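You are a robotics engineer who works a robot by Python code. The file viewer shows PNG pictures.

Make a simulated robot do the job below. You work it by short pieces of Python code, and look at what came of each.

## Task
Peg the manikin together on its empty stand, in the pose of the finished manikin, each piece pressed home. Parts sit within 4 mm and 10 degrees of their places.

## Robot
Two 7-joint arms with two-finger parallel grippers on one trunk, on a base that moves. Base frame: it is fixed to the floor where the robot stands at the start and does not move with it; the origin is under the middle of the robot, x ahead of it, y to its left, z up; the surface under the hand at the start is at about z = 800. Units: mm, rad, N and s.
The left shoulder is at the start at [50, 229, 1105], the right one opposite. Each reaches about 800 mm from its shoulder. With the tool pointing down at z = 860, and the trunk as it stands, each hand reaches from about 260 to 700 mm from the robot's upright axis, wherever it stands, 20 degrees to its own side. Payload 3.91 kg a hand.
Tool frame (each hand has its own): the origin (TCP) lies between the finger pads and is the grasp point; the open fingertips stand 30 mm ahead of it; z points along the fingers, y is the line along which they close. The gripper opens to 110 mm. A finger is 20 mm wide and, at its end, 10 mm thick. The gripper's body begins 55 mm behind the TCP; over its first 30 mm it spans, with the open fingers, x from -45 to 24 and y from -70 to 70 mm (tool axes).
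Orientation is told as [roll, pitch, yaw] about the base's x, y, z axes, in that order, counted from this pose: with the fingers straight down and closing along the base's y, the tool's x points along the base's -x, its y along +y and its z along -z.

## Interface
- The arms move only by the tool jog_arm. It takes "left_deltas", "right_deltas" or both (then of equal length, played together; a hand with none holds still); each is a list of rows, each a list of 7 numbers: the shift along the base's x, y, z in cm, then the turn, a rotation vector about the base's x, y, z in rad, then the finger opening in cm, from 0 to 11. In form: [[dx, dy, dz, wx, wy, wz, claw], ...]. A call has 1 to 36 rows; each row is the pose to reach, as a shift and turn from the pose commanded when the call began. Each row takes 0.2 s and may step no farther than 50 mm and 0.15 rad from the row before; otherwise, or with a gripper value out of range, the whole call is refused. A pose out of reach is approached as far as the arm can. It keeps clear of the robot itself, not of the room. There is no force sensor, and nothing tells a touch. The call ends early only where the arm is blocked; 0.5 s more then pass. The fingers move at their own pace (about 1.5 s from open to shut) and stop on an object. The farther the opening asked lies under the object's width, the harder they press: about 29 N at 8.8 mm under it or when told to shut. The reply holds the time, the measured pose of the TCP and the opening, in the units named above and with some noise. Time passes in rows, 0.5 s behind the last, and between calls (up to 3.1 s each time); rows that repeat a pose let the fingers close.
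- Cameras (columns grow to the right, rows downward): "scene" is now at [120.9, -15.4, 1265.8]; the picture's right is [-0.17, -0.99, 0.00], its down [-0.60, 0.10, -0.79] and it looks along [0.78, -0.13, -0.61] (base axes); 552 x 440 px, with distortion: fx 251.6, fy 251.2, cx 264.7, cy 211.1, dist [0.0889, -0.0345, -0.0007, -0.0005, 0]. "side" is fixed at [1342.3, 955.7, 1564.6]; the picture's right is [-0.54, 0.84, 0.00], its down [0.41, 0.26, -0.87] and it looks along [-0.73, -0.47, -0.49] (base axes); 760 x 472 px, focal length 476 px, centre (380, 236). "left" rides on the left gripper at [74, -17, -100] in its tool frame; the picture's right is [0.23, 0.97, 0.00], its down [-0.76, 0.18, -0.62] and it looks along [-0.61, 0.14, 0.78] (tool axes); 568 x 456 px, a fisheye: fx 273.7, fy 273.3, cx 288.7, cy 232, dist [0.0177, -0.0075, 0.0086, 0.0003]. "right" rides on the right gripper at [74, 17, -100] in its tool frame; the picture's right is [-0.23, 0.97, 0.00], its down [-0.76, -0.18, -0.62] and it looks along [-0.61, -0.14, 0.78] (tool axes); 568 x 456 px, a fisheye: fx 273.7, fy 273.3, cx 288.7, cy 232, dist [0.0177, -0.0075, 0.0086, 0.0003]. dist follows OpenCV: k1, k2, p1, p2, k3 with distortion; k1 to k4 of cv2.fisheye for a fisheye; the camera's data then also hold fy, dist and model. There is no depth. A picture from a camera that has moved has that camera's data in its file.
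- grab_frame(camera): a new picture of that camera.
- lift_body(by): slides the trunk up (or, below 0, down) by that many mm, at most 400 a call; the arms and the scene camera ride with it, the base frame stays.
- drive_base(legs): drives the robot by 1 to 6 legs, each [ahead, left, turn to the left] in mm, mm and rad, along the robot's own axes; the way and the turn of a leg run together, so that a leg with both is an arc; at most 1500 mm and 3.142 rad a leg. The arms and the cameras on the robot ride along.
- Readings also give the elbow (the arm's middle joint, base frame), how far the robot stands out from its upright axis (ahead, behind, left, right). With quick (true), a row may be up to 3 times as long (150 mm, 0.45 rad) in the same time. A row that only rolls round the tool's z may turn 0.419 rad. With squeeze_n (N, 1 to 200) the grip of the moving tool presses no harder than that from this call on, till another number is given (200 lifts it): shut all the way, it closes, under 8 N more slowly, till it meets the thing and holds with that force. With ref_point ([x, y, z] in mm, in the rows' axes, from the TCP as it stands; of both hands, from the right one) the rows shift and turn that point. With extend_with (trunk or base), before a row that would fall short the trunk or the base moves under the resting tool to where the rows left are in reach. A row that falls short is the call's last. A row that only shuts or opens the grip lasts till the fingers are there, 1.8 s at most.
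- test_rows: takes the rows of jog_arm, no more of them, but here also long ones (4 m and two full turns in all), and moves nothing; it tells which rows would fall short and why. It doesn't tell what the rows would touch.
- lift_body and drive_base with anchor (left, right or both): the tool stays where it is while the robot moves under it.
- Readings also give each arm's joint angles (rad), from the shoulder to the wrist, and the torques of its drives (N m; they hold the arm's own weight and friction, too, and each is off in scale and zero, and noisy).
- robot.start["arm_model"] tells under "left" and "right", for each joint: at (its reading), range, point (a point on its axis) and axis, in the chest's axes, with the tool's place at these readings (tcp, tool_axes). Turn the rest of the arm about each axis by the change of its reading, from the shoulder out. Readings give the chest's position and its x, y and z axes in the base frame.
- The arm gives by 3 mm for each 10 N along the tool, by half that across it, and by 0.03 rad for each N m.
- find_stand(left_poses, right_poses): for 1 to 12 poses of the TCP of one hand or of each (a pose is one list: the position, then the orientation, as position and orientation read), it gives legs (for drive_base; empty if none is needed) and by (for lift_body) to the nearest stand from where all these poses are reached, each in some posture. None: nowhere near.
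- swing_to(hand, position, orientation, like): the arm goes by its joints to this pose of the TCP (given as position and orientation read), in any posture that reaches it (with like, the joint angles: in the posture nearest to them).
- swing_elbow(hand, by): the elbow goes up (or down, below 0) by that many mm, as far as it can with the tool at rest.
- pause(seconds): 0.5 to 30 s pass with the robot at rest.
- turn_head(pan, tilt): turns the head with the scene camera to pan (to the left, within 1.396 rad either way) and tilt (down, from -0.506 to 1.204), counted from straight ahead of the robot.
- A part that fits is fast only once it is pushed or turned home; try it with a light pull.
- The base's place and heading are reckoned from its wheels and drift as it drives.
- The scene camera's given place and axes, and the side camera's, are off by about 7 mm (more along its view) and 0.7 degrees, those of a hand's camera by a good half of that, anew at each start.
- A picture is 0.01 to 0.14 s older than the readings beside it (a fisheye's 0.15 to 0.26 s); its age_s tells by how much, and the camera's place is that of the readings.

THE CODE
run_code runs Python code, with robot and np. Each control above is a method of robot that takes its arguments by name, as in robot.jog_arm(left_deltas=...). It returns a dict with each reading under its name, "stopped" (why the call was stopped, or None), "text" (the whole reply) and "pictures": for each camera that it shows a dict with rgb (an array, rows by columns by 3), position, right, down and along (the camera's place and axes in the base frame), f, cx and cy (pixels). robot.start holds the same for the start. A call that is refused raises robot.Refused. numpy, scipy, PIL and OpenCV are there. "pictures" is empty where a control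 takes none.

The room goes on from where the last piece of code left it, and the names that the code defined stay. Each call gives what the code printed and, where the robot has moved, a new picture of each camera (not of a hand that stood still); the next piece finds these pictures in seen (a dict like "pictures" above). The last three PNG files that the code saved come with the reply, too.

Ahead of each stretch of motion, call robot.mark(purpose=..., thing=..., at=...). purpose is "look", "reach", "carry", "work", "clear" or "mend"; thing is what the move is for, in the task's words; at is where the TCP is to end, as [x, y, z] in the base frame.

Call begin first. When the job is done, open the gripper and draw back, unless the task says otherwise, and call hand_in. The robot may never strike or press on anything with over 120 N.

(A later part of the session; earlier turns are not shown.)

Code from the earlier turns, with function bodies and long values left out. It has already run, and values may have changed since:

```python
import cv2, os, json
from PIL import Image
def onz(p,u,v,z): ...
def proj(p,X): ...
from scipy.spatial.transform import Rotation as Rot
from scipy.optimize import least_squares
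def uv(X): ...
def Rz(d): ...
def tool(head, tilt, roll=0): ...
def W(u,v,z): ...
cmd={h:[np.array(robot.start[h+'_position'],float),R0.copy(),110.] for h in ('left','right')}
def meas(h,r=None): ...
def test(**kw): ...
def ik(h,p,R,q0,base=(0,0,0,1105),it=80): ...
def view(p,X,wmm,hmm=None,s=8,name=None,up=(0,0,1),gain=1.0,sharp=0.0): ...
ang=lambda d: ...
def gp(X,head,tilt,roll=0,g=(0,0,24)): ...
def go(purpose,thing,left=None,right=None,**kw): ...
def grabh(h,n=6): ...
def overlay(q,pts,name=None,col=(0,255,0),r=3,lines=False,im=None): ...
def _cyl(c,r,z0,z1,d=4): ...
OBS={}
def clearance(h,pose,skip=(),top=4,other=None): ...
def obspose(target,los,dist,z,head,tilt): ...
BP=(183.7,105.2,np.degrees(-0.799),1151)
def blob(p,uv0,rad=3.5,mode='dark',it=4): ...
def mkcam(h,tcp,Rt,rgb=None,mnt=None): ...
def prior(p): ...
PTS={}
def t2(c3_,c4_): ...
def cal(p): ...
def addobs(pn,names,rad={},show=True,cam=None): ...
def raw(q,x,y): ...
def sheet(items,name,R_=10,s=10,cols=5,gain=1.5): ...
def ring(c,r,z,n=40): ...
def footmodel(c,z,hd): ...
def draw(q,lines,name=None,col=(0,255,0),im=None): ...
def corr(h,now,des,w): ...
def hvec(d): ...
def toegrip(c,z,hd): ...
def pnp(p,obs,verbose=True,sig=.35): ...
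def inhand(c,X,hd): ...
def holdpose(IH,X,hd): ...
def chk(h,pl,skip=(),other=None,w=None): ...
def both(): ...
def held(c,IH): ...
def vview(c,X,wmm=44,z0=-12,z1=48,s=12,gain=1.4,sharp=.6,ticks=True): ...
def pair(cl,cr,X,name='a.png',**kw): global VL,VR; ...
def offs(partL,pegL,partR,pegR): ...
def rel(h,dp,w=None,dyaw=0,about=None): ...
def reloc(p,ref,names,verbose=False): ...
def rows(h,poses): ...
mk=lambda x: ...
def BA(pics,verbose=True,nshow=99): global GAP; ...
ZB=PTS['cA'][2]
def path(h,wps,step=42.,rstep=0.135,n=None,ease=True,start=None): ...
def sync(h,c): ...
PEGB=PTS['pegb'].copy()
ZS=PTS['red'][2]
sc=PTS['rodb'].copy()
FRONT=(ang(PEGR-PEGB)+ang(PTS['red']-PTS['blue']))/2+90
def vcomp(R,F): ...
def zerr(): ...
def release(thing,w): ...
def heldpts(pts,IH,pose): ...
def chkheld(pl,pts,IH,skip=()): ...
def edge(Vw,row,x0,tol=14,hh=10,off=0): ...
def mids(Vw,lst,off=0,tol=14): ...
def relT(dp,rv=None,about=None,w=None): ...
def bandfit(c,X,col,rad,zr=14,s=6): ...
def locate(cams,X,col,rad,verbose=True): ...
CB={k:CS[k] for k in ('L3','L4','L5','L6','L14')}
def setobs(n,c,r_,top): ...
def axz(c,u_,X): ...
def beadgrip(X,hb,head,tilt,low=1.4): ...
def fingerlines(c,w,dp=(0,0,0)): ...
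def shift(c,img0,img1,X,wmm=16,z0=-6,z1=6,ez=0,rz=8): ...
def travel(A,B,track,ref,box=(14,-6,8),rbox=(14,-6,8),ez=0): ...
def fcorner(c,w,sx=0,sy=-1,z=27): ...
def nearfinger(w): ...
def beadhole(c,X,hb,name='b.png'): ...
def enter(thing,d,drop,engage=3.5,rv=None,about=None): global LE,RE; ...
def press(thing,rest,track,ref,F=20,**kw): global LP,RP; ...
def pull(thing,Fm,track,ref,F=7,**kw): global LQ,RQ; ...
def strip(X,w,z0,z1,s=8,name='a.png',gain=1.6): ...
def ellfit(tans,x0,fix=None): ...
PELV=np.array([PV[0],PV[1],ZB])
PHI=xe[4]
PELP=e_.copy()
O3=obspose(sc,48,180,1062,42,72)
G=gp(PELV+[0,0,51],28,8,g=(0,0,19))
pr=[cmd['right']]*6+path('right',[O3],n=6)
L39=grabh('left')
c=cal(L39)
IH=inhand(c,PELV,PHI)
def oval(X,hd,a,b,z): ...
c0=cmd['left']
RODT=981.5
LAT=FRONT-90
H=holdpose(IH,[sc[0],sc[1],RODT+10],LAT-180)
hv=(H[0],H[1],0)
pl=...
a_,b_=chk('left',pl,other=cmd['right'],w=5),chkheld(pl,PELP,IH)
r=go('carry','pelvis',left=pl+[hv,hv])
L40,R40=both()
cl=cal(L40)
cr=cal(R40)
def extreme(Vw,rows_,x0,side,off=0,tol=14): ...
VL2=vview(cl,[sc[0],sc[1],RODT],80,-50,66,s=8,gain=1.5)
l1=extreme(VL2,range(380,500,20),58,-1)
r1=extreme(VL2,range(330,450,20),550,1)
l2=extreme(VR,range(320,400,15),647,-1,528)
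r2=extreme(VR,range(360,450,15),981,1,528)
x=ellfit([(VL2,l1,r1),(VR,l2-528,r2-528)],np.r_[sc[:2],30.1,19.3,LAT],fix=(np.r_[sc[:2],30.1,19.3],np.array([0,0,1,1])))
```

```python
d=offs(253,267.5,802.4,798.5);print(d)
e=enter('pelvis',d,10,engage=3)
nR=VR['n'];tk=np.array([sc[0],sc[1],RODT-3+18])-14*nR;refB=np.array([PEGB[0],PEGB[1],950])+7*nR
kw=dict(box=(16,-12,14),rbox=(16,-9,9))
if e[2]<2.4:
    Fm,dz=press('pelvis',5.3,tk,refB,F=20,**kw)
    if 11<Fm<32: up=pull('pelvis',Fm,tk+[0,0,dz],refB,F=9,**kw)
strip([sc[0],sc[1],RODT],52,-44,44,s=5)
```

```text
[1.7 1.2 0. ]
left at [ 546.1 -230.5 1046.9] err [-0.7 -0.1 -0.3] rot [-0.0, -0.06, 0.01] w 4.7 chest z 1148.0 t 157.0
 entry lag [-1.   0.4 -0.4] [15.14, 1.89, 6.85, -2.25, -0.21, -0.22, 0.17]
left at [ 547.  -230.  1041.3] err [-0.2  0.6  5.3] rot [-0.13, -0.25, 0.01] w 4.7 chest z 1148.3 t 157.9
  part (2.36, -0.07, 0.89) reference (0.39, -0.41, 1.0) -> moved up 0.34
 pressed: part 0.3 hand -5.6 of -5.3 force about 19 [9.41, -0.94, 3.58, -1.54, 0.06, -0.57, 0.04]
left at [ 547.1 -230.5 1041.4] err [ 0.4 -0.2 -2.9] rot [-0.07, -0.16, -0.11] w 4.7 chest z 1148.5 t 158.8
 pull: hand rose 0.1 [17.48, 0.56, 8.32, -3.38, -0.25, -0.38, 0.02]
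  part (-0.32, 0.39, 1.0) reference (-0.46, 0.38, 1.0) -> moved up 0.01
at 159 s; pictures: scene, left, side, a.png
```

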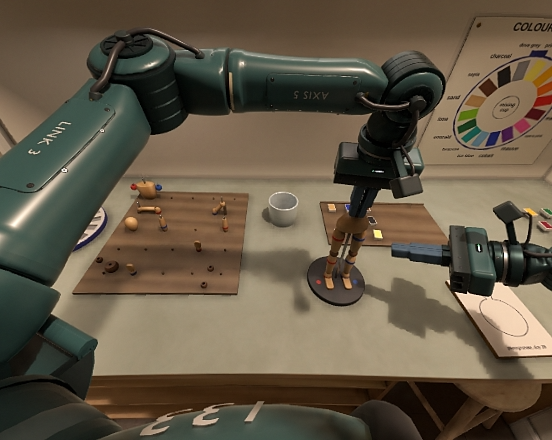

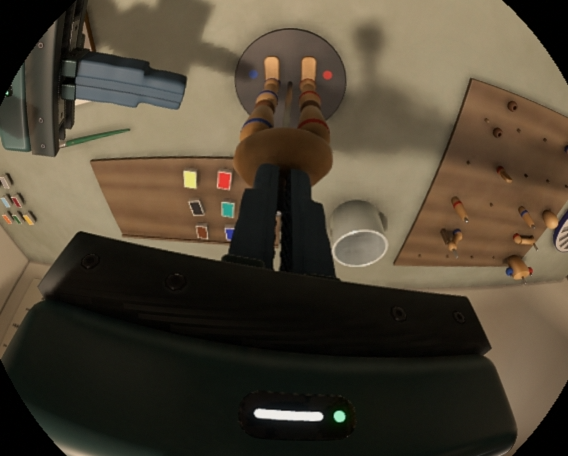

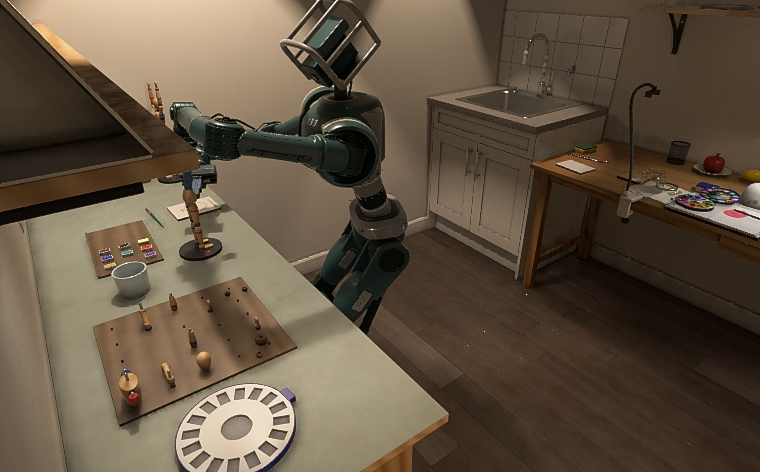

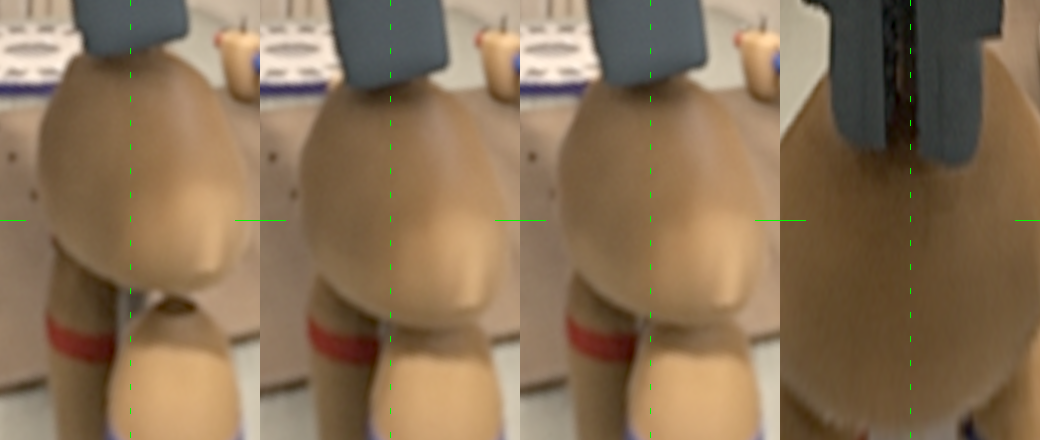

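```python
release('pelvis',14)
PZ=972.6;PT=PZ+61
OBS['pelvisS']=np.vstack([PELP@Rz(LAT).T+[sc[0],sc[1],PZ],_cyl(sc,2.6,PZ+34,PT,2)])
OBS['pin']=_cyl(W(617.5,522.4,0),2.2,806,814,1.5)
WB=np.array([*PTS['w'][:2],ZB]);print(uv(PTS['w']))
sync('left',meas('left'));c0=cmd['left']
G=beadgrip(WB,19.3,95,0,low=2.5)
pl=path('left',[(c0[0]+W(-3,3,32),c0[1],18),(W(600,150,1055),tool(0,6),30),(W(625,440,940),tool(80,1),40),(G[0]+[0,0,36],G[1],40),(G[0],G[1],39)])
a_=chk('left',pl[1:],other=cmd['right'],skip=['waist']);print(len(pl),a_)
assert a_[0][0]>3
r=go('reach','waist ball',left=pl+[(G[0],G[1],16)]);print(r['left_joint angles'])
L41=grabh('left');c=cal(L41)
Kc=beadhole(c,WB,19.3);IH=inhand(c,Kc,0);print(IH[0])
assert 23<r['left_width']<31 and abs(IH[0][1])<1.2
OBS.pop('waist');sync('left',c);c0=cmd['left']
H=holdpose(IH,[sc[0],sc[1],PT+8],-135);hv=(H[0],H[1],16)
pl=path('left',[(c0[0]+[0,0,45],c0[1],16),(W(625,400,980),tool(70,3),16),(W(600,130,1085),tool(-15,3),16),(hv[0]+W(0,16,14),hv[1],16),(hv[0]+[0,0,5],hv[1],16),hv])
a_=chk('left',pl,other=cmd['right'],w=27);print(len(pl),a_)
assert a_[0][0]>3
r=go('carry','waist ball',left=pl+[hv,hv]);print(r['left_joint angles'])
L42,R42=both();cl=cal(L42);cr=cal(R42)
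pair(cl,cr,[sc[0],sc[1],PT],z0=-36,z1=40,gain=1.7);print(held(cl,IH)[0]-[sc[0],sc[1],PT])
```

```text
left at [ 545.  -230.  1045.1] err [-1.7  0.3  0.8] rot [-0.07, -0.16, -0.11] w 13.7 chest z 1148.7 t 159.4
 hand sprang by 3.7
[630.8 508.  824.8]
21 [(12.2, 18, 'fingers', 's1'), (12.2, 19, 'fingers', 's1'), (13.3, 0, 'fingers', 'pelvisS'), (15.5, 17, 'fingers', 's1')]
left at [772.6 247.6 838.2] err [ 1.7 -0.6 -0.4] rot [0.33, 0.14, 0.11] w 27.4 chest z 1148.7 t 164.5
[1.682, 1.693, -2.059, 1.817, -1.682, 1.213, -0.538]
hole found [-1.1  0.4 19.3]
[-0.6  1.5 32.3]
Traceback (most recent call last):
  File "code81", line 15, in <module>
    assert 23<r['left_width']<31 and abs(IH[0][1])<1.2
           ^^^^^^^^^^^^^^^^^^^^^^^^^^^^^^^^^^^^^^^^^^^
AssertionError
at 165 s; pictures: scene, left, side, b.png
```

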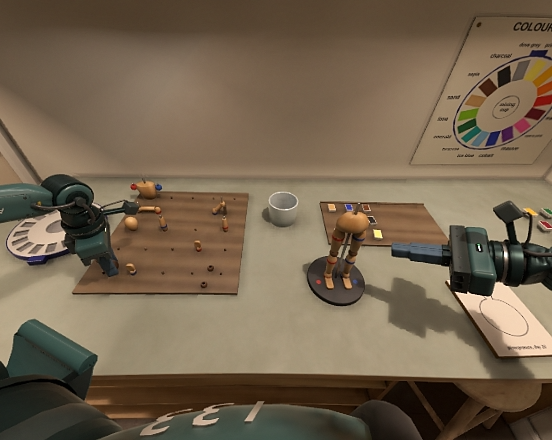

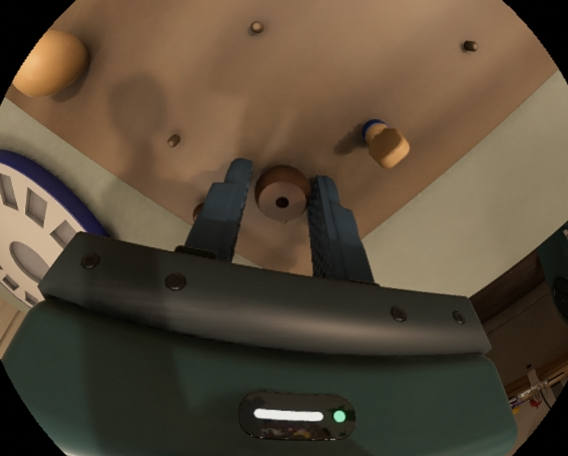

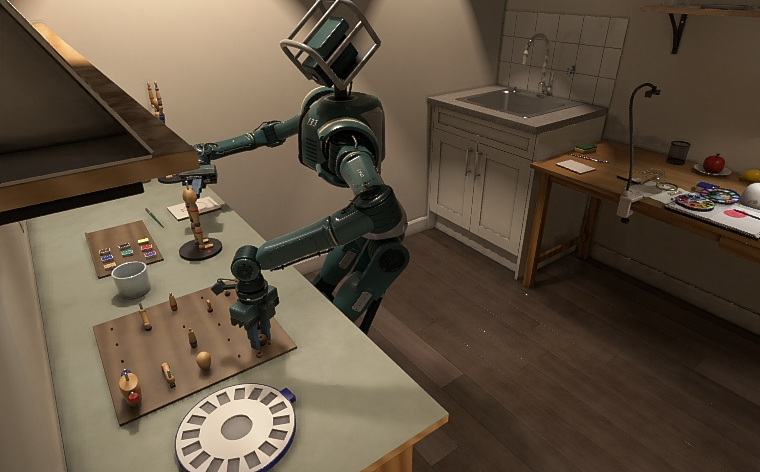

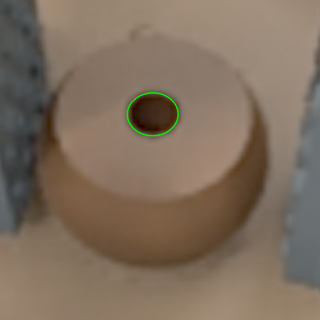

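```python
IH[0][1]=0
OBS.pop('waist');sync('left',c);c0=cmd['left']
H=holdpose(IH,[sc[0],sc[1],PT+8],-135);hv=(H[0],H[1],16)
pl=[(c0[0]+[0,0,3],c0[1],16)]+path('left',[(c0[0]+[0,0,45],c0[1],16),(W(625,400,980),tool(70,3),16),(W(600,130,1085),tool(-15,3),16),(hv[0]+W(0,16,14),hv[1],16),(hv[0]+[0,0,5],hv[1],16),hv])
a_=chk('left',pl,other=cmd['right'],w=27);print(len(pl),a_)
assert a_[0][0]>3
r=go('carry','waist ball',left=pl+[hv,hv]);print(r['left_joint angles'])
L42,R42=both();cl=cal(L42);cr=cal(R42)
pair(cl,cr,[sc[0],sc[1],PT],z0=-36,z1=40,gain=1.7);print(held(cl,IH)[0]-[sc[0],sc[1],PT])
```

```text
23 [(9.4, 0, 'fingers', 'pin'), (15.0, 22, 'fingers', 'pelvisS'), (17.6, 21, 'fingers', 'pelvisS'), (20.8, 1, 'fingers', 'pin')]
left at [ 550.  -231.6 1073.1] err [-0.1  0.3 -0.8] rot [0.01, 0.18, -0.01] w 27.3 chest z 1149.3 t 169.6
[1.852, 0.232, -1.62, 1.325, -1.311, 1.651, -1.944]
views: centre columns 264.0 792.0 row 480 sight -30.4 47.9
[-0.1  0.3  7.1]
at 170 s; pictures: scene, left, side, a.png
```

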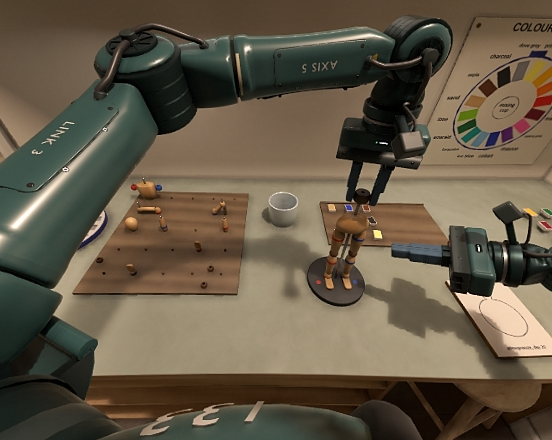

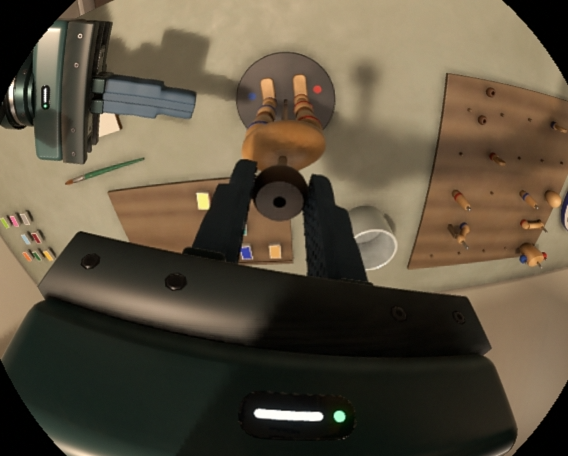

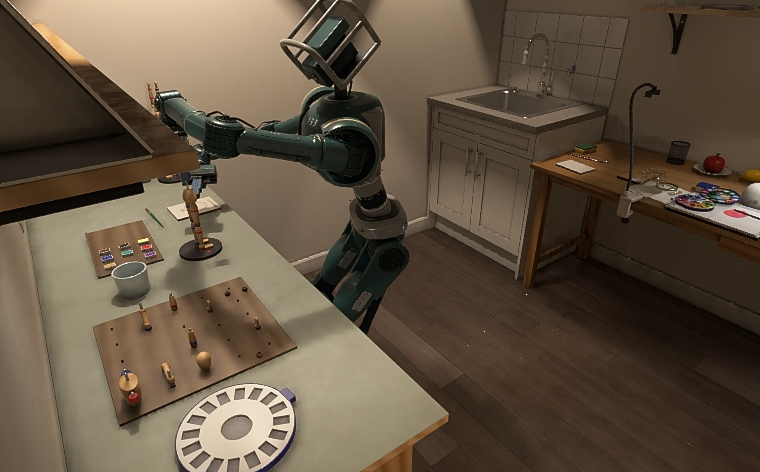

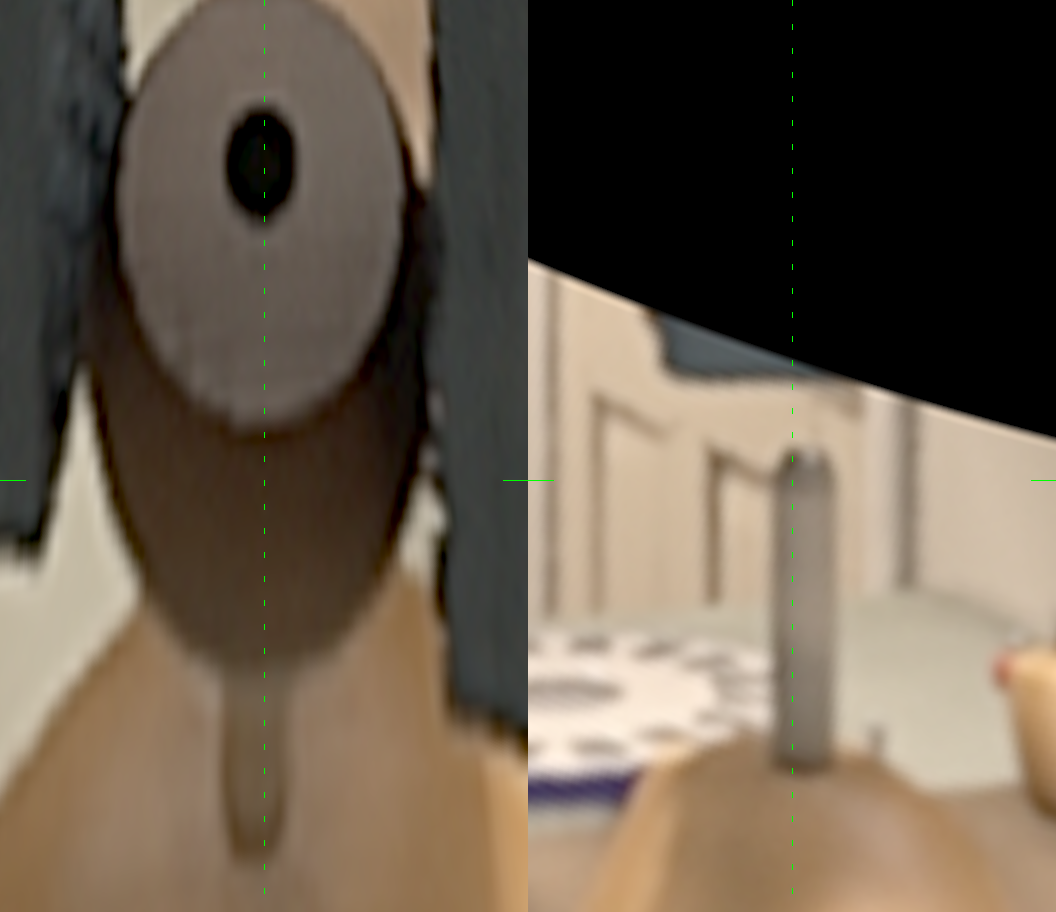

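```python
O4=obspose(sc,48,180,1108,42,73)
print(clearance('right',O4,other=cmd['left']))
r=go('look','waist ball on its peg',right=path('right',[O4])+[O4])
L42,R42=both();cl=cal(L42);cr=cal(R42)
pair(cl,cr,[sc[0],sc[1],PT],z0=-32,z1=34,gain=1.7)
```

```text
[(44.6, 'fingers', 'pelvisS'), (54.8, 'fingers', 'bthighS'), (64.9, 'fingers', 'other hand'), (75.6, 'fingers', 'rod')]
right at [ 473.5 -305.2 1008.7] err [-0.4 -1.2  0.7] rot [0.09, -0.07, 0.14] w 0.1 chest z 1149.3 t 170.7
views: centre columns 264.0 792.0 row 408 sight -30.6 48.1
at 171 s; pictures: scene, right, side, a.png
```

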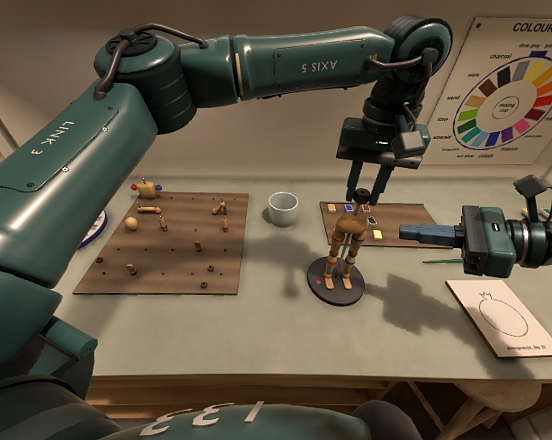

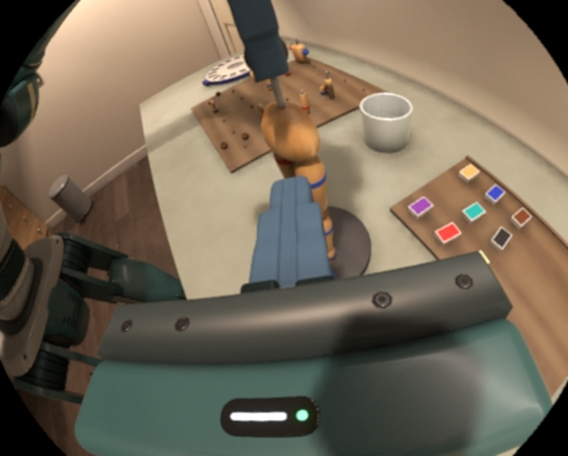

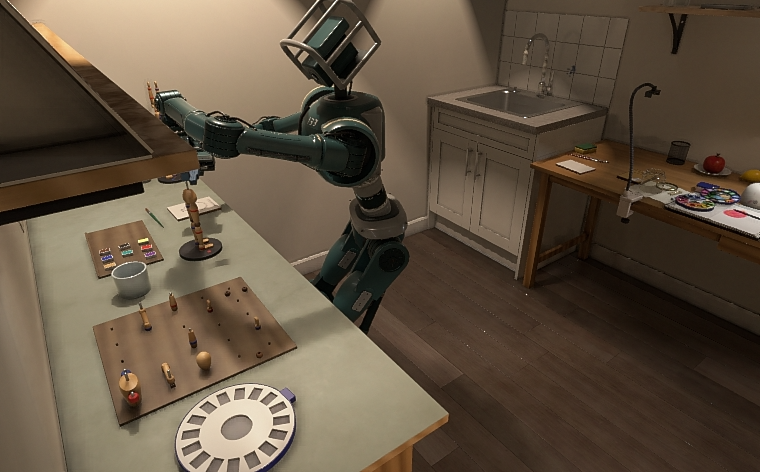

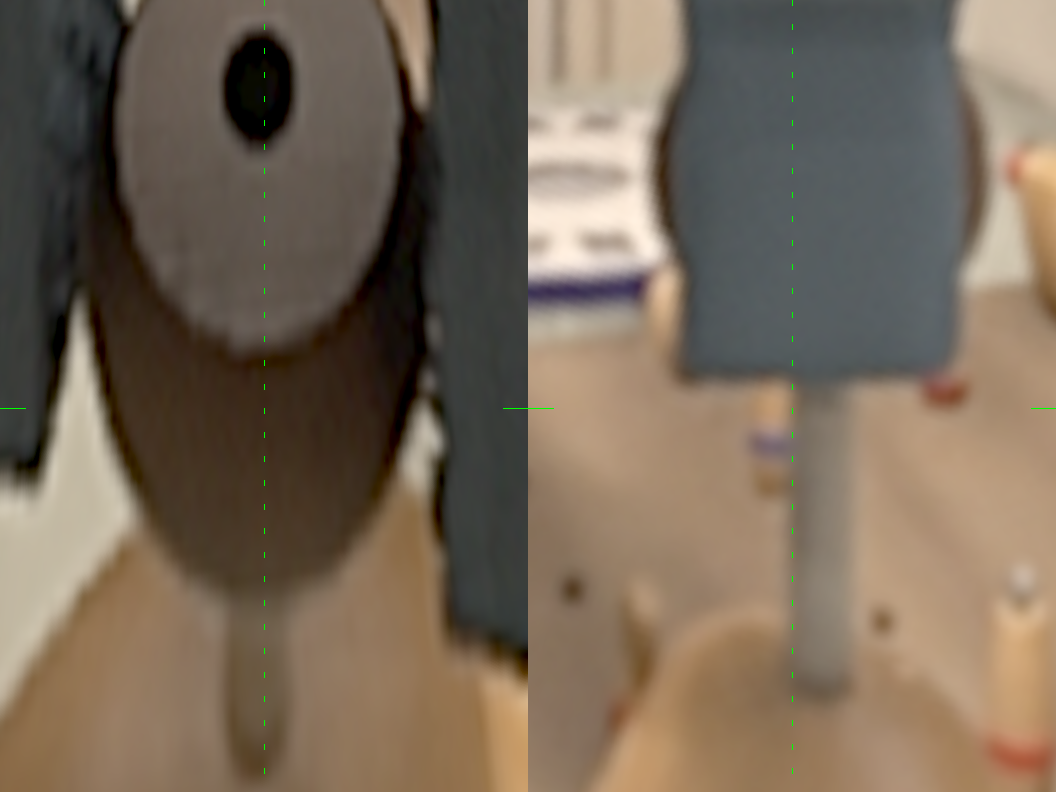

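```python
d=offs(258.5,257.5,822,823.5)
e=enter('waist ball',d,6.7,engage=5)
nR=VR['n'];tk=np.array([sc[0],sc[1],PT-3])+2.5*nR;refB=np.array([sc[0],sc[1],PZ+8])+16*nR
kw=dict(box=(26,-9,12),rbox=(16,-9,9))
if e[2]<2.4:
    Fm,dz=press('waist ball',21.3,tk,refB,F=16,**kw)
RQ,LQ=RP,LP;strip([sc[0],sc[1],PT],44,-44,14,s=6)
```

```text
left at [ 551.7 -231.6 1061.2] err [ 1.5  0.3 -1. ] rot [-0.03, 0.21, -0.01] w 27.3 chest z 1149.3 t 171.8
 entry lag [ 1.4 -0.1 -0.4] [15.22, 1.21, 6.4, -2.11, 0.07, 0.16, 0.06]
left at [ 551.  -231.8 1040.4] err [0.8 0.1 4.3] rot [-0.11, 0.12, -0.01] w 27.3 chest z 1149.5 t 173.3
  part (0.76, -22.14, 0.93) reference (-0.27, -4.0, 0.58) -> moved up -18.14
 pressed: part -18.1 hand -20.8 of -21.3 force about 18 [13.03, 0.87, 4.41, -1.95, -0.02, 0.11, 0.09]
at 173 s; pictures: scene, left, side, a.png
```

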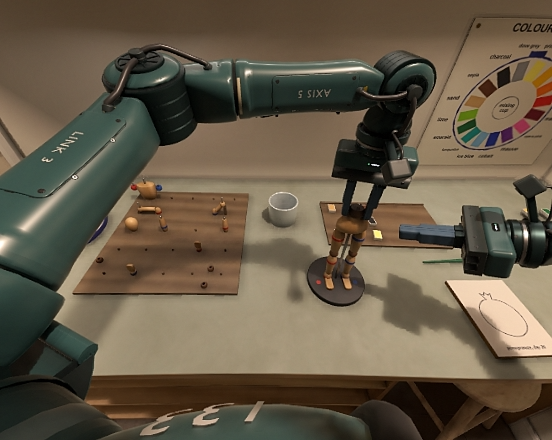

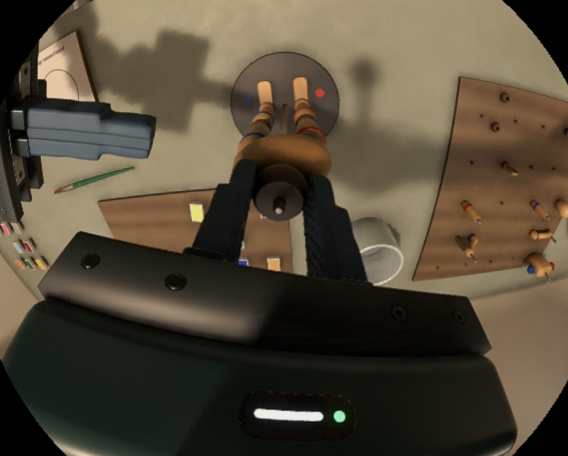

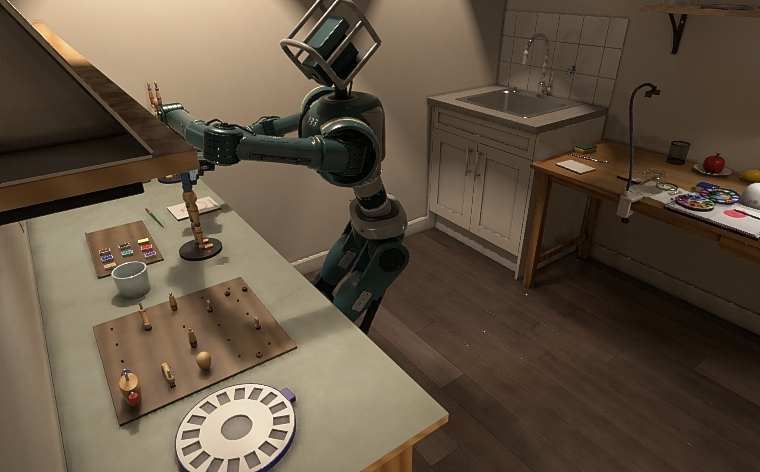

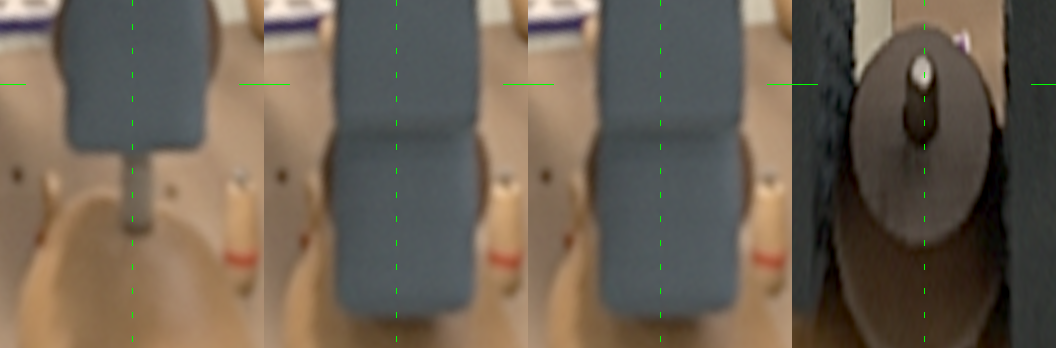

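```python
a=rel('left',[0,0,4.8]);r=go('clear','waist ball',left=[a,(a[0],a[1],38)])
OBS['pelvisS']=np.vstack([OBS['pelvisS'],_cyl(sc,14.3,PZ+35,PZ+54,3)])
CB['L39']=cal(L39)
X0=W(908.5,515,ZB)
ns=('L22','L34','L19','L39');Vs=[vview(CB[n],X0,104,20,95,s=5,gain=1.4) for n in ns];print([ang(v['a']) for v in Vs])
Image.fromarray(np.vstack([np.hstack([v['im'] for v in Vs[:2]]),np.hstack([v['im'] for v in Vs[2:]])])).save('a.png')
```

```text
left at [ 550.6 -232.3 1041. ] err [ 0.4 -0.4  0.1] rot [-0.11, 0.12, -0.01] w 38.0 chest z 1149.3 t 174.0
[31.0, 52.4, 46.2, 38.5]
at 174 s; pictures: scene, left, side, a.png
```

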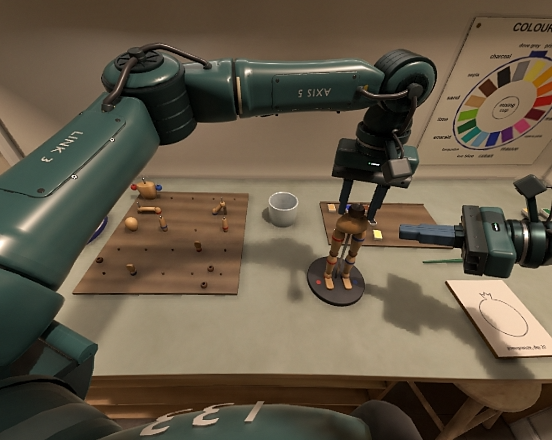

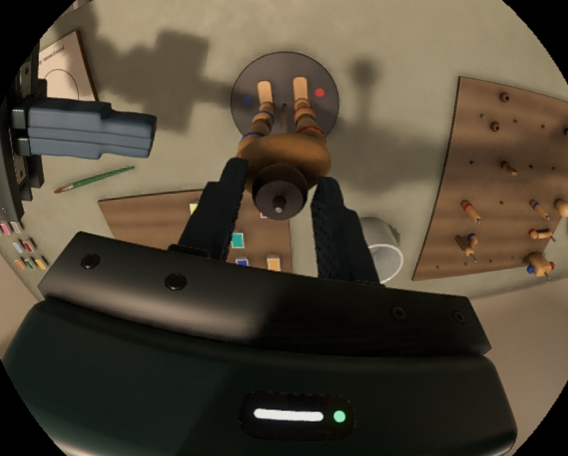

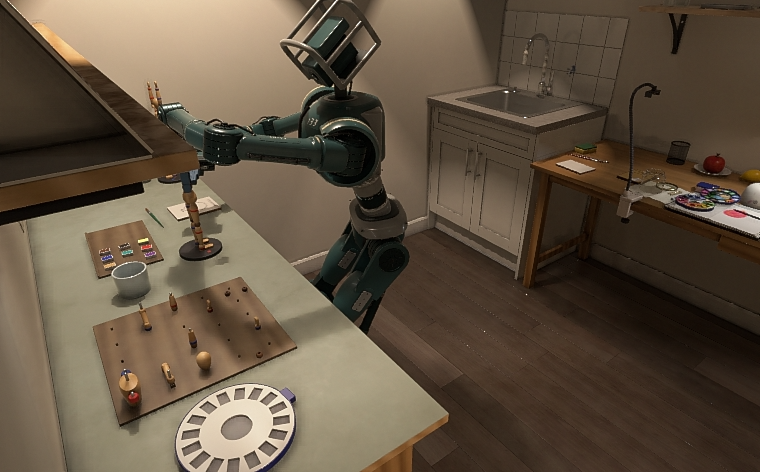

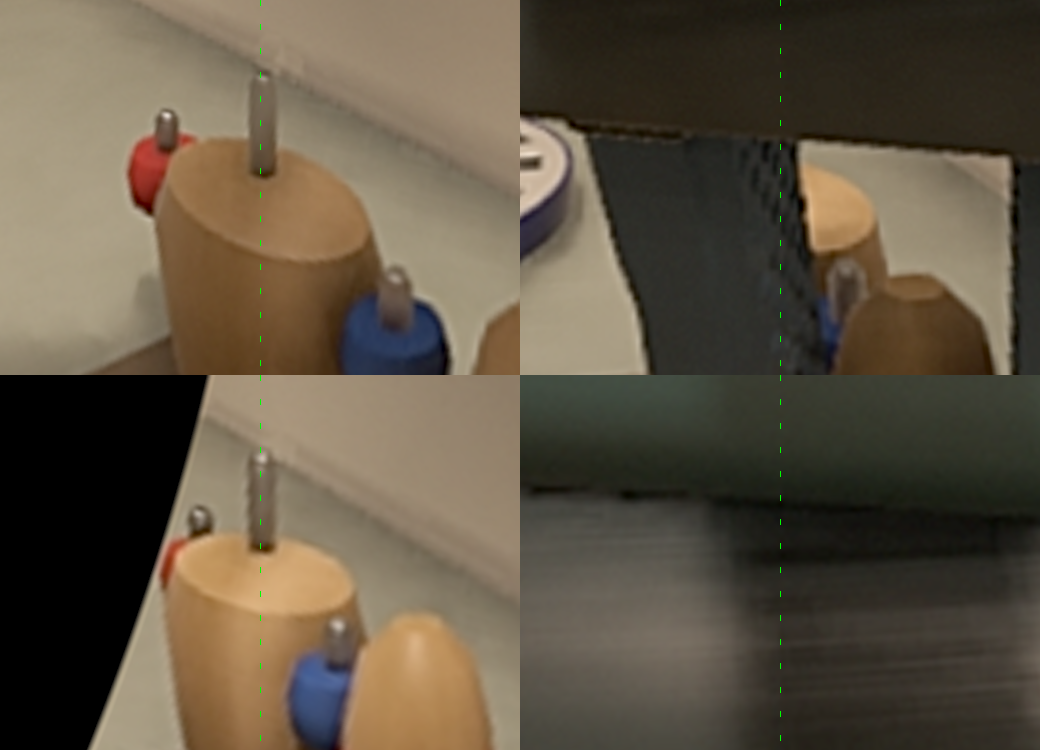

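```python
def chestpts(x): return np.array([[x[0],x[1],ZB+x[5]],np.r_[x[:2]+x[3]*hvec(x[2])[:2],ZB+x[4]],np.r_[x[:2]-x[3]*hvec(x[2])[:2],ZB+x[4]]])
COB=[(Vs[0],0,(263,77)),(Vs[0],1,(167,116)),(Vs[0],2,(395,274)),(Vs[2],0,(261,83)),(Vs[2],1,(200,139)),(Vs[2],2,(338,249)),(Vs[1],2,(327,268))]
def chestfit(COB):
    s=least_squares(lambda x:np.r_[np.concatenate([(proj(v,chestpts(x)[i])[0]-u_)/v['s'] for v,i,u_ in COB]),(x[3]-38.7)*.5],np.r_[X0[:2],68,38.7,62,80]);print(uv([*s.x[:2],0]),s.x[2:],s.fun.round(1));return s.x
xc=chestfit(COB);CH=np.array([xc[0],xc[1],ZB])
for hd,tl in ((-21,25),(-15,25),(-10,25),(-15,30)):
    G=gp(CH+[0,0,xc[5]-8],hd,tl,g=(0,0,22));q,e,m,el=ik('left',G[0],G[1],[1.4,.9,-1.6,1,-1.7,1.2,-2.4],BP);print(hd,tl,q.round(2).tolist(),round(e,1))
sync('left',meas('left'));c0=cmd['left']
for hd in (-17,-12,-5):
    G=gp(CH+[0,0,xc[5]-8],hd,25,g=(0,0,22));hov=(G[0]+W(-4,0,24),G[1],18)
    pl=path('left',[(c0[0]+[0,0,34],c0[1],38),(W(650,150,1070),tool(-30,8),30),(W(840,450,975),tool(hd,22),20),hov])
    t=test(left=pl+[(G[0],G[1],16)]);print(hd,t)
    if t.startswith('every'): break
print(chk('left',pl[1:],other=cmd['right']))
r=go('reach','chest',left=pl+[hov]);print(r['left_joint angles'])
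L43=grabh('left');c=cal(L43);V43=vview(c,CH,110,-20,95,s=7,gain=1.4)
Image.fromarray(overlay(V43,chestpts(xc),r=8)).save('a.png');print(proj(V43,chestpts(xc)))
```

```text
[910.  516.6   0. ] [67.5 37.8 56.9 78.3] [-0.4  0.4 -0.4  0.2 -0.3  0.9  0.5 -0.4  0.4 -0.3  0.6  0.1 -0.1 -1.
 -0.5]
-21 25 [1.36, 1.12, -1.52, 0.82, -1.6, 0.97, -2.99] 0.0
-15 25 [1.38, 1.11, -1.57, 0.84, -1.65, 0.97, -2.84] 0.0
-10 25 [1.39, 1.1, -1.58, 0.85, -1.7, 0.98, -2.71] 0.0
-15 30 [1.37, 1.18, -1.59, 0.96, -1.72, 0.86, -2.73] 0.0
-17 every row is in reach
[(0.4, 19, 'fingers', 'chest'), (0.8, 18, 'fingers', 'chest'), (8.2, 17, 'fingers', 'chest'), (11.2, 1, 'fingers', 'pelvisS')]
left at [1023.3  159.   920.1] err [ 1.2 -1.4 -0.2] rot [-0.11, 0.35, 0.0] w 18.5 chest z 1151.5 t 178.8
[1.545, 1.143, -1.77, 0.894, -1.559, 0.976, -2.85]
[[385.  117. ]
 [141.6 216.3]
 [662.  324.3]]
at 179 s; pictures: scene, left, side, a.png
```

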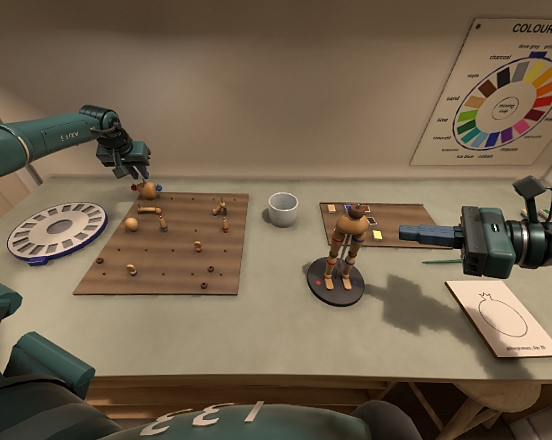

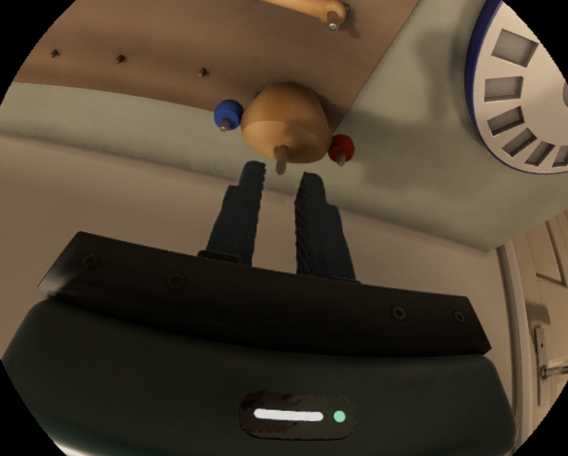

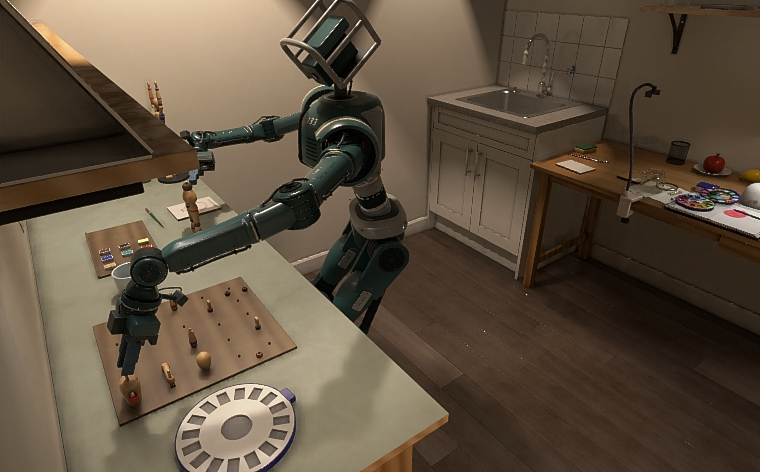

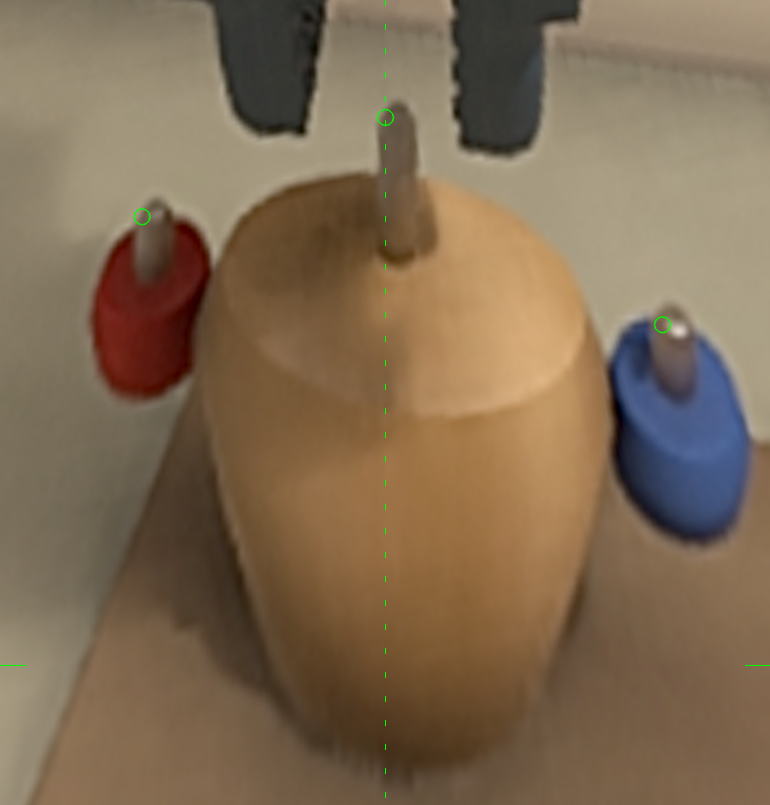

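```python
xc=chestfit([(V43,0,(398,114)),(V43,1,(155,213)),(V43,2,(672,322))]*3+COB);CH=np.array([xc[0],xc[1],ZB])
print('chest top',axz(V43,(398,247),CH)[0]-ZB)
lat=(398-385)/7-(CH-V43['X'])@V43['n'];CH=CH+lat*V43['n']
sync('left',c)
G=gp(CH+[0,0,64.5],hd,25,g=(2,0,30))
r=go('reach','chest',left=path('left',[(G[0],G[1],15)],step=16)+[(G[0],G[1],0)])
L44=grabh('left');c=cal(L44);IH=inhand(c,CH,xc[2]);print(IH[0])
assert 1<r['left_width']<6.5
for k in ('chest','chestb','chestr'): OBS.pop(k)
e_=_cyl((0,0),29,0,60,3);e_[:,1]*=19/29;CHEST=np.vstack([e_,_cyl((38,0),9.2,33,50,3),_cyl((-38,0),9.2,33,50,3)])
sync('left',c);c0=cmd['left'];PT=PZ+61.5
H=holdpose(IH,[sc[0],sc[1],PT+10],LAT);hv=(H[0],H[1],0)
pl=path('left',[(c0[0]+[0,0,24],c0[1],0),(c0[0]+W(-40,-45,115),tool(hd,25),0),(W(650,130,1145),tool(hd,25),0),(hv[0]+W(0,14,14),hv[1],0),(hv[0]+[0,0,5],hv[1],0),hv])
a_,b_=chk('left',pl,other=cmd['right'],w=5),chkheld(pl,CHEST,IH);print(len(pl),a_,b_)
assert a_[0][0]>3 and b_[0][0]>4
r=go('carry','chest',left=pl+[hv,hv]);print(r['left_joint angles'])
L45,R45=both();cl=cal(L45);cr=cal(R45)
pair(cl,cr,[sc[0],sc[1],PT],wmm=100,z0=-40,z1=80,s=6,gain=1.5);print(held(cl,IH))
```

```text
[909.5 514.9   0. ] [67.4 37.3 57.8 79.1] [-0.3  0.2 -0.2  0.3  0.   0.2 -0.3  0.2 -0.2  0.3  0.   0.2 -0.3  0.2
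 -0.2  0.3  0.   0.2  0.2  0.2  0.3  0.2  0.3  0.8  0.8 -0.8  0.7 -0.5
  0.7 -0.4 -0.2 -1.4 -0.7]
chest top 60.46164901032523
left at [1023.   158.8  898.6] err [-0.2  1.1 -0. ] rot [0.27, -0.18, 0.13] w 4.5 chest z 1151.5 t 180.2
[28.4 -1.7 88.5]
20 [(71.5, 19, 'fingers', 'pelvisS'), (73.9, 0, 'fingers', 'ruae'), (75.0, 18, 'fingers', 'pelvisS'), (84.6, 17, 'fingers', 'pelvisS')] [(18.1, 19, 'pelvisS'), (21.5, 18, 'pelvisS'), (24.7, 16, 'pelvisS'), (27.7, 17, 'pelvisS')]
left at [ 539.2 -228.6 1136.2] err [-0.4 -0.3 -0.1] rot [-0.33, 0.14, -0.36] w 4.5 chest z 1149.4 t 184.7
[2.033, 0.173, -1.642, 1.492, -1.541, 1.733, -1.333]
views: centre columns 300.0 900.0 row 480 sight -9.3 48.0
(array([ 550.2, -233.4, 1043.7]), 69.4)
at 185 s; pictures: scene, left, side, a.png
```

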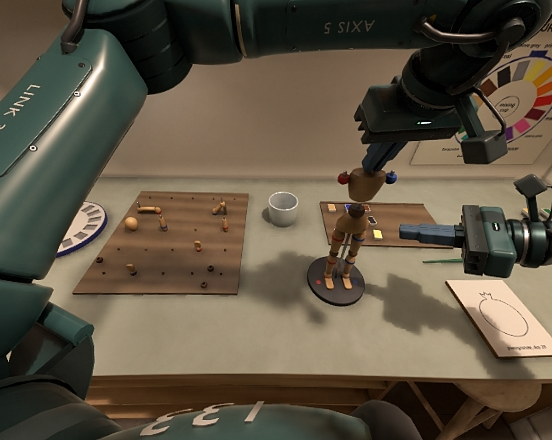

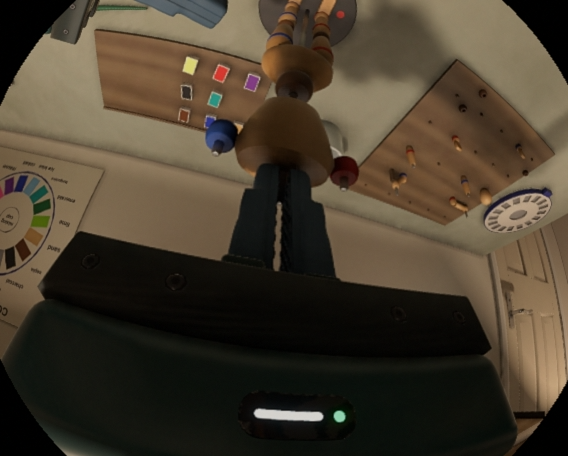

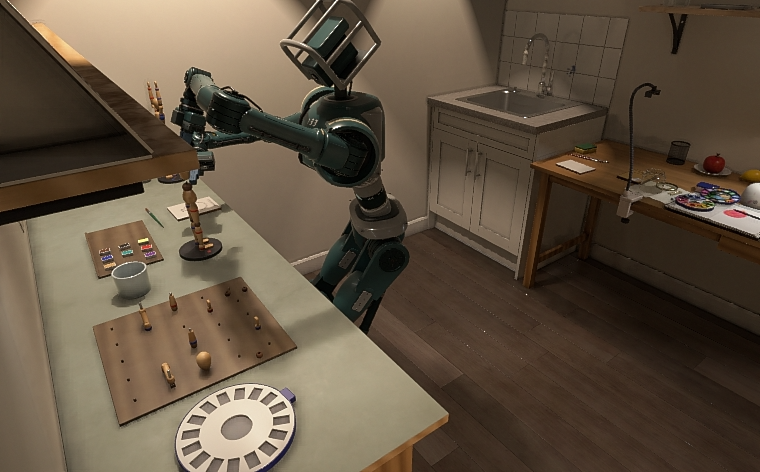

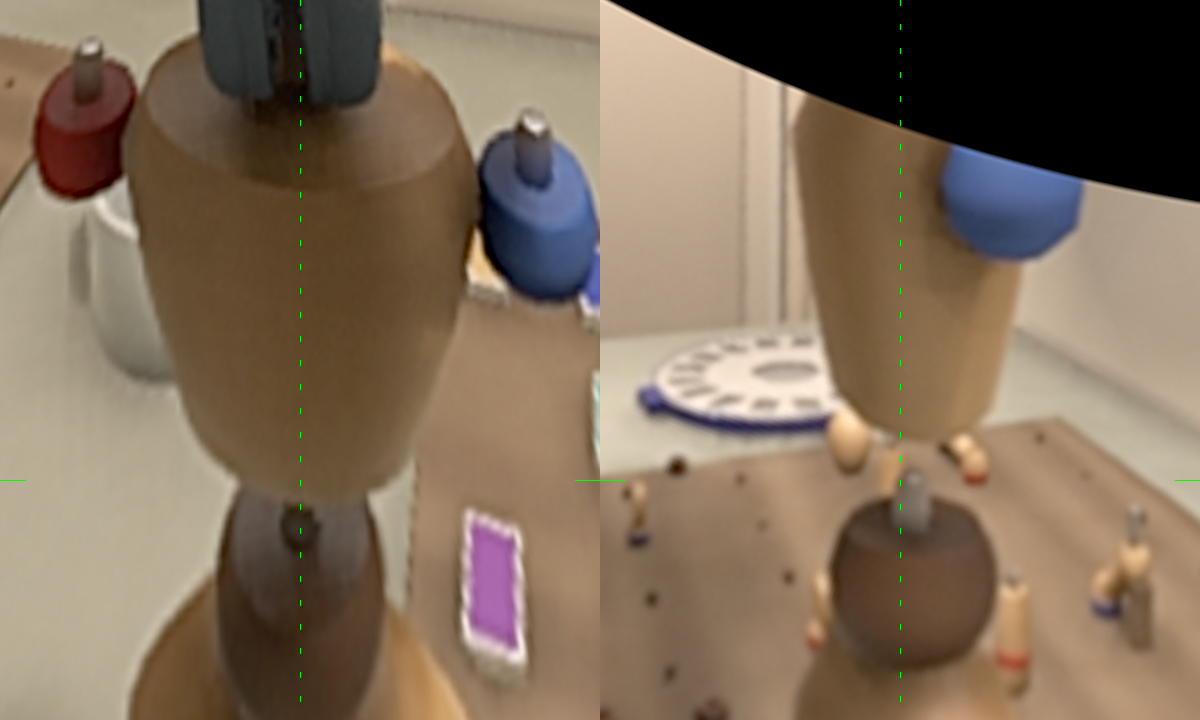

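```python
def chestsil(x,cam_view,rows_):
    """x: bottom centre(3), heading, lean x, lean y, a0,b0,a1,b1 -> left and right outline columns at these rows"""
    Rm=Rot.from_rotvec(np.radians([x[4],x[5],0])).as_matrix()@Rz(x[3]);t=np.linspace(0,2*np.pi,90)
    pts=np.vstack([np.c_[a*np.cos(t),b*np.sin(t),np.full(90,z)] for z,a,b in ((0,x[6],x[7]),(42,x[8],x[9]))])@Rm.T+x[:3]
    m=proj(cam_view,pts);hull=cv2.convexHull(m.astype(np.float32),returnPoints=False)[:,0];m=m[hull]
    i0,i1=m[:,1].argmin(),m[:,1].argmax();m=np.roll(m,-i0,0);i1=(i1-i0)%len(m)
    A=m[:i1+1];B=np.vstack([m[i1:],m[:1]])[::-1]
    ca,cb=np.interp(rows_,A[:,1],A[:,0]),np.interp(rows_,B[:,1],B[:,0]);return np.minimum(ca,cb),np.maximum(ca,cb),m
def chestpegs(x):
    Rm=Rot.from_rotvec(np.radians([x[4],x[5],0])).as_matrix()@Rz(x[3]);return np.array([[xc[3],0,xc[4]],[-xc[3],0,xc[4]]])@Rm.T+x[:3]
rowsL=[240,290,340,390,430];rowsR=[290,320,350,380];rowsR2=[180,220,255]
eL=[(edge(VL,r_,a,9,hh=4),edge(VL,r_,b,9,hh=4)) for r_,a,b in zip(rowsL,(143,156,169,181,192),(473,462,449,431,419))]
eR=[(edge(VR,r_,a,9,hh=4,off=600)-600,edge(VR,r_,b,9,hh=4,off=600)-600) for r_,a,b in zip(rowsR,(813,819,824,830),(1016,1009,1004,998))]
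eR2=[edge(VR,r_,a,9,hh=4,off=600)-600 for r_,a in zip(rowsR2,(799,803,808))]
print(np.round(eL,1).tolist(),np.round(eR,1).tolist(),np.round(eR2,1))
x0=np.r_[held(cl,IH)[0],69.5,0,0,18,12.5,28.5,18]
def f(x):
    l,r_,_=chestsil(x,VL,rowsL);l2,r2,m=chestsil(x,VR,rowsR);l3,_,_=chestsil(x,VR,rowsR2)
    return np.r_[l-[e[0] for e in eL],r_-[e[1] for e in eL],l2-[e[0] for e in eR],r2-[e[1] for e in eR],l3-eR2,(proj(VL,chestpegs(x))-[(90,48),(533,123)]).ravel()*1.5,(m[:,1].max()-441)*.3,x[4:6]*.5]
s=least_squares(f,x0,loss='soft_l1',f_scale=1.5,diff_step=None,x_scale=1.,jac=lambda x:np.array([(f(x+np.eye(10)[i]*.1)-f(x-np.eye(10)[i]*.1))/.2 for i in range(10)]).T);x=s.x
print(x.round(2).tolist(),s.fun.round(1),np.sqrt(np.diag(np.linalg.inv(s.jac.T@s.jac)))[:6].round(2).tolist())
print('bottom in views',proj(VL,x[:3]),proj(VR,x[:3])+[600,0])
mids(VL,[(590,218,384),(525,281,319)],tol=7);mids(VR,[(580,830,997),(505,894,930)],600,tol=7)
print('stand heading seen by the left camera',ang(onz(cl,*blob(L45,(341,14),4,'red'),ZS)-sc),ang(PTS['red']-sc))
```

```text
[[138.0, 478.5], [148.9, 466.8], [163.1, 451.0], [178.3, 431.2], [192.3, 413.5]] [[211.9, 418.0], [218.5, 411.9], [223.6, 403.6], [230.5, 397.9]] [197.  201.4 204.8]
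[553.44, -231.74, 1042.45, 70.82, 0.55, -2.66, 19.2, 11.21, 31.22, 16.78] [-1.2  1.7  1.3 -0.1 -2.3  6.5 -0.2 -2.8 -1.5  1.6  1.3  0.2  0.5 -0.9
 -3.5 -2.3  1.   1.8 -4.  -1.   1.9  1.1  0.1 -0.4 -0.5  9.4  0.3 -1.3] [0.19, 0.14, 0.27, 0.27, 0.25, 0.4]
bottom in views [[293.9 409.8]] [[909.6 424.9]]
row 590: 216.3 384.5 mid 300.4 width 28.0
row 525: 280.0 319.1 mid 299.5 width 6.5
row 580: 829.1 996.8 mid 912.9 width 27.9
row 505: 892.1 929.7 mid 910.9 width 6.3
stand heading seen by the left camera 85.1 85.0
at 185 s; pictures: none, as the robot has not moved
```

```python
print(PT,sc,x)
L46,R46=both()
cl=cal(L46);cr=cal(R46)
pair(cl,cr,np.r_[sc[:2],PT],wmm=110,z0=-30,z1=85,s=6,gain=1.4)
```

```text
1034.1 [ 550.7 -232.3  811.6] [ 553.4 -231.7 1042.4   70.8    0.6   -2.7   19.2   11.2   31.2   16.8]
views: centre columns 330.0 990.0 row 510 sight -9.3 48.0
at 185 s; pictures: a.png
```

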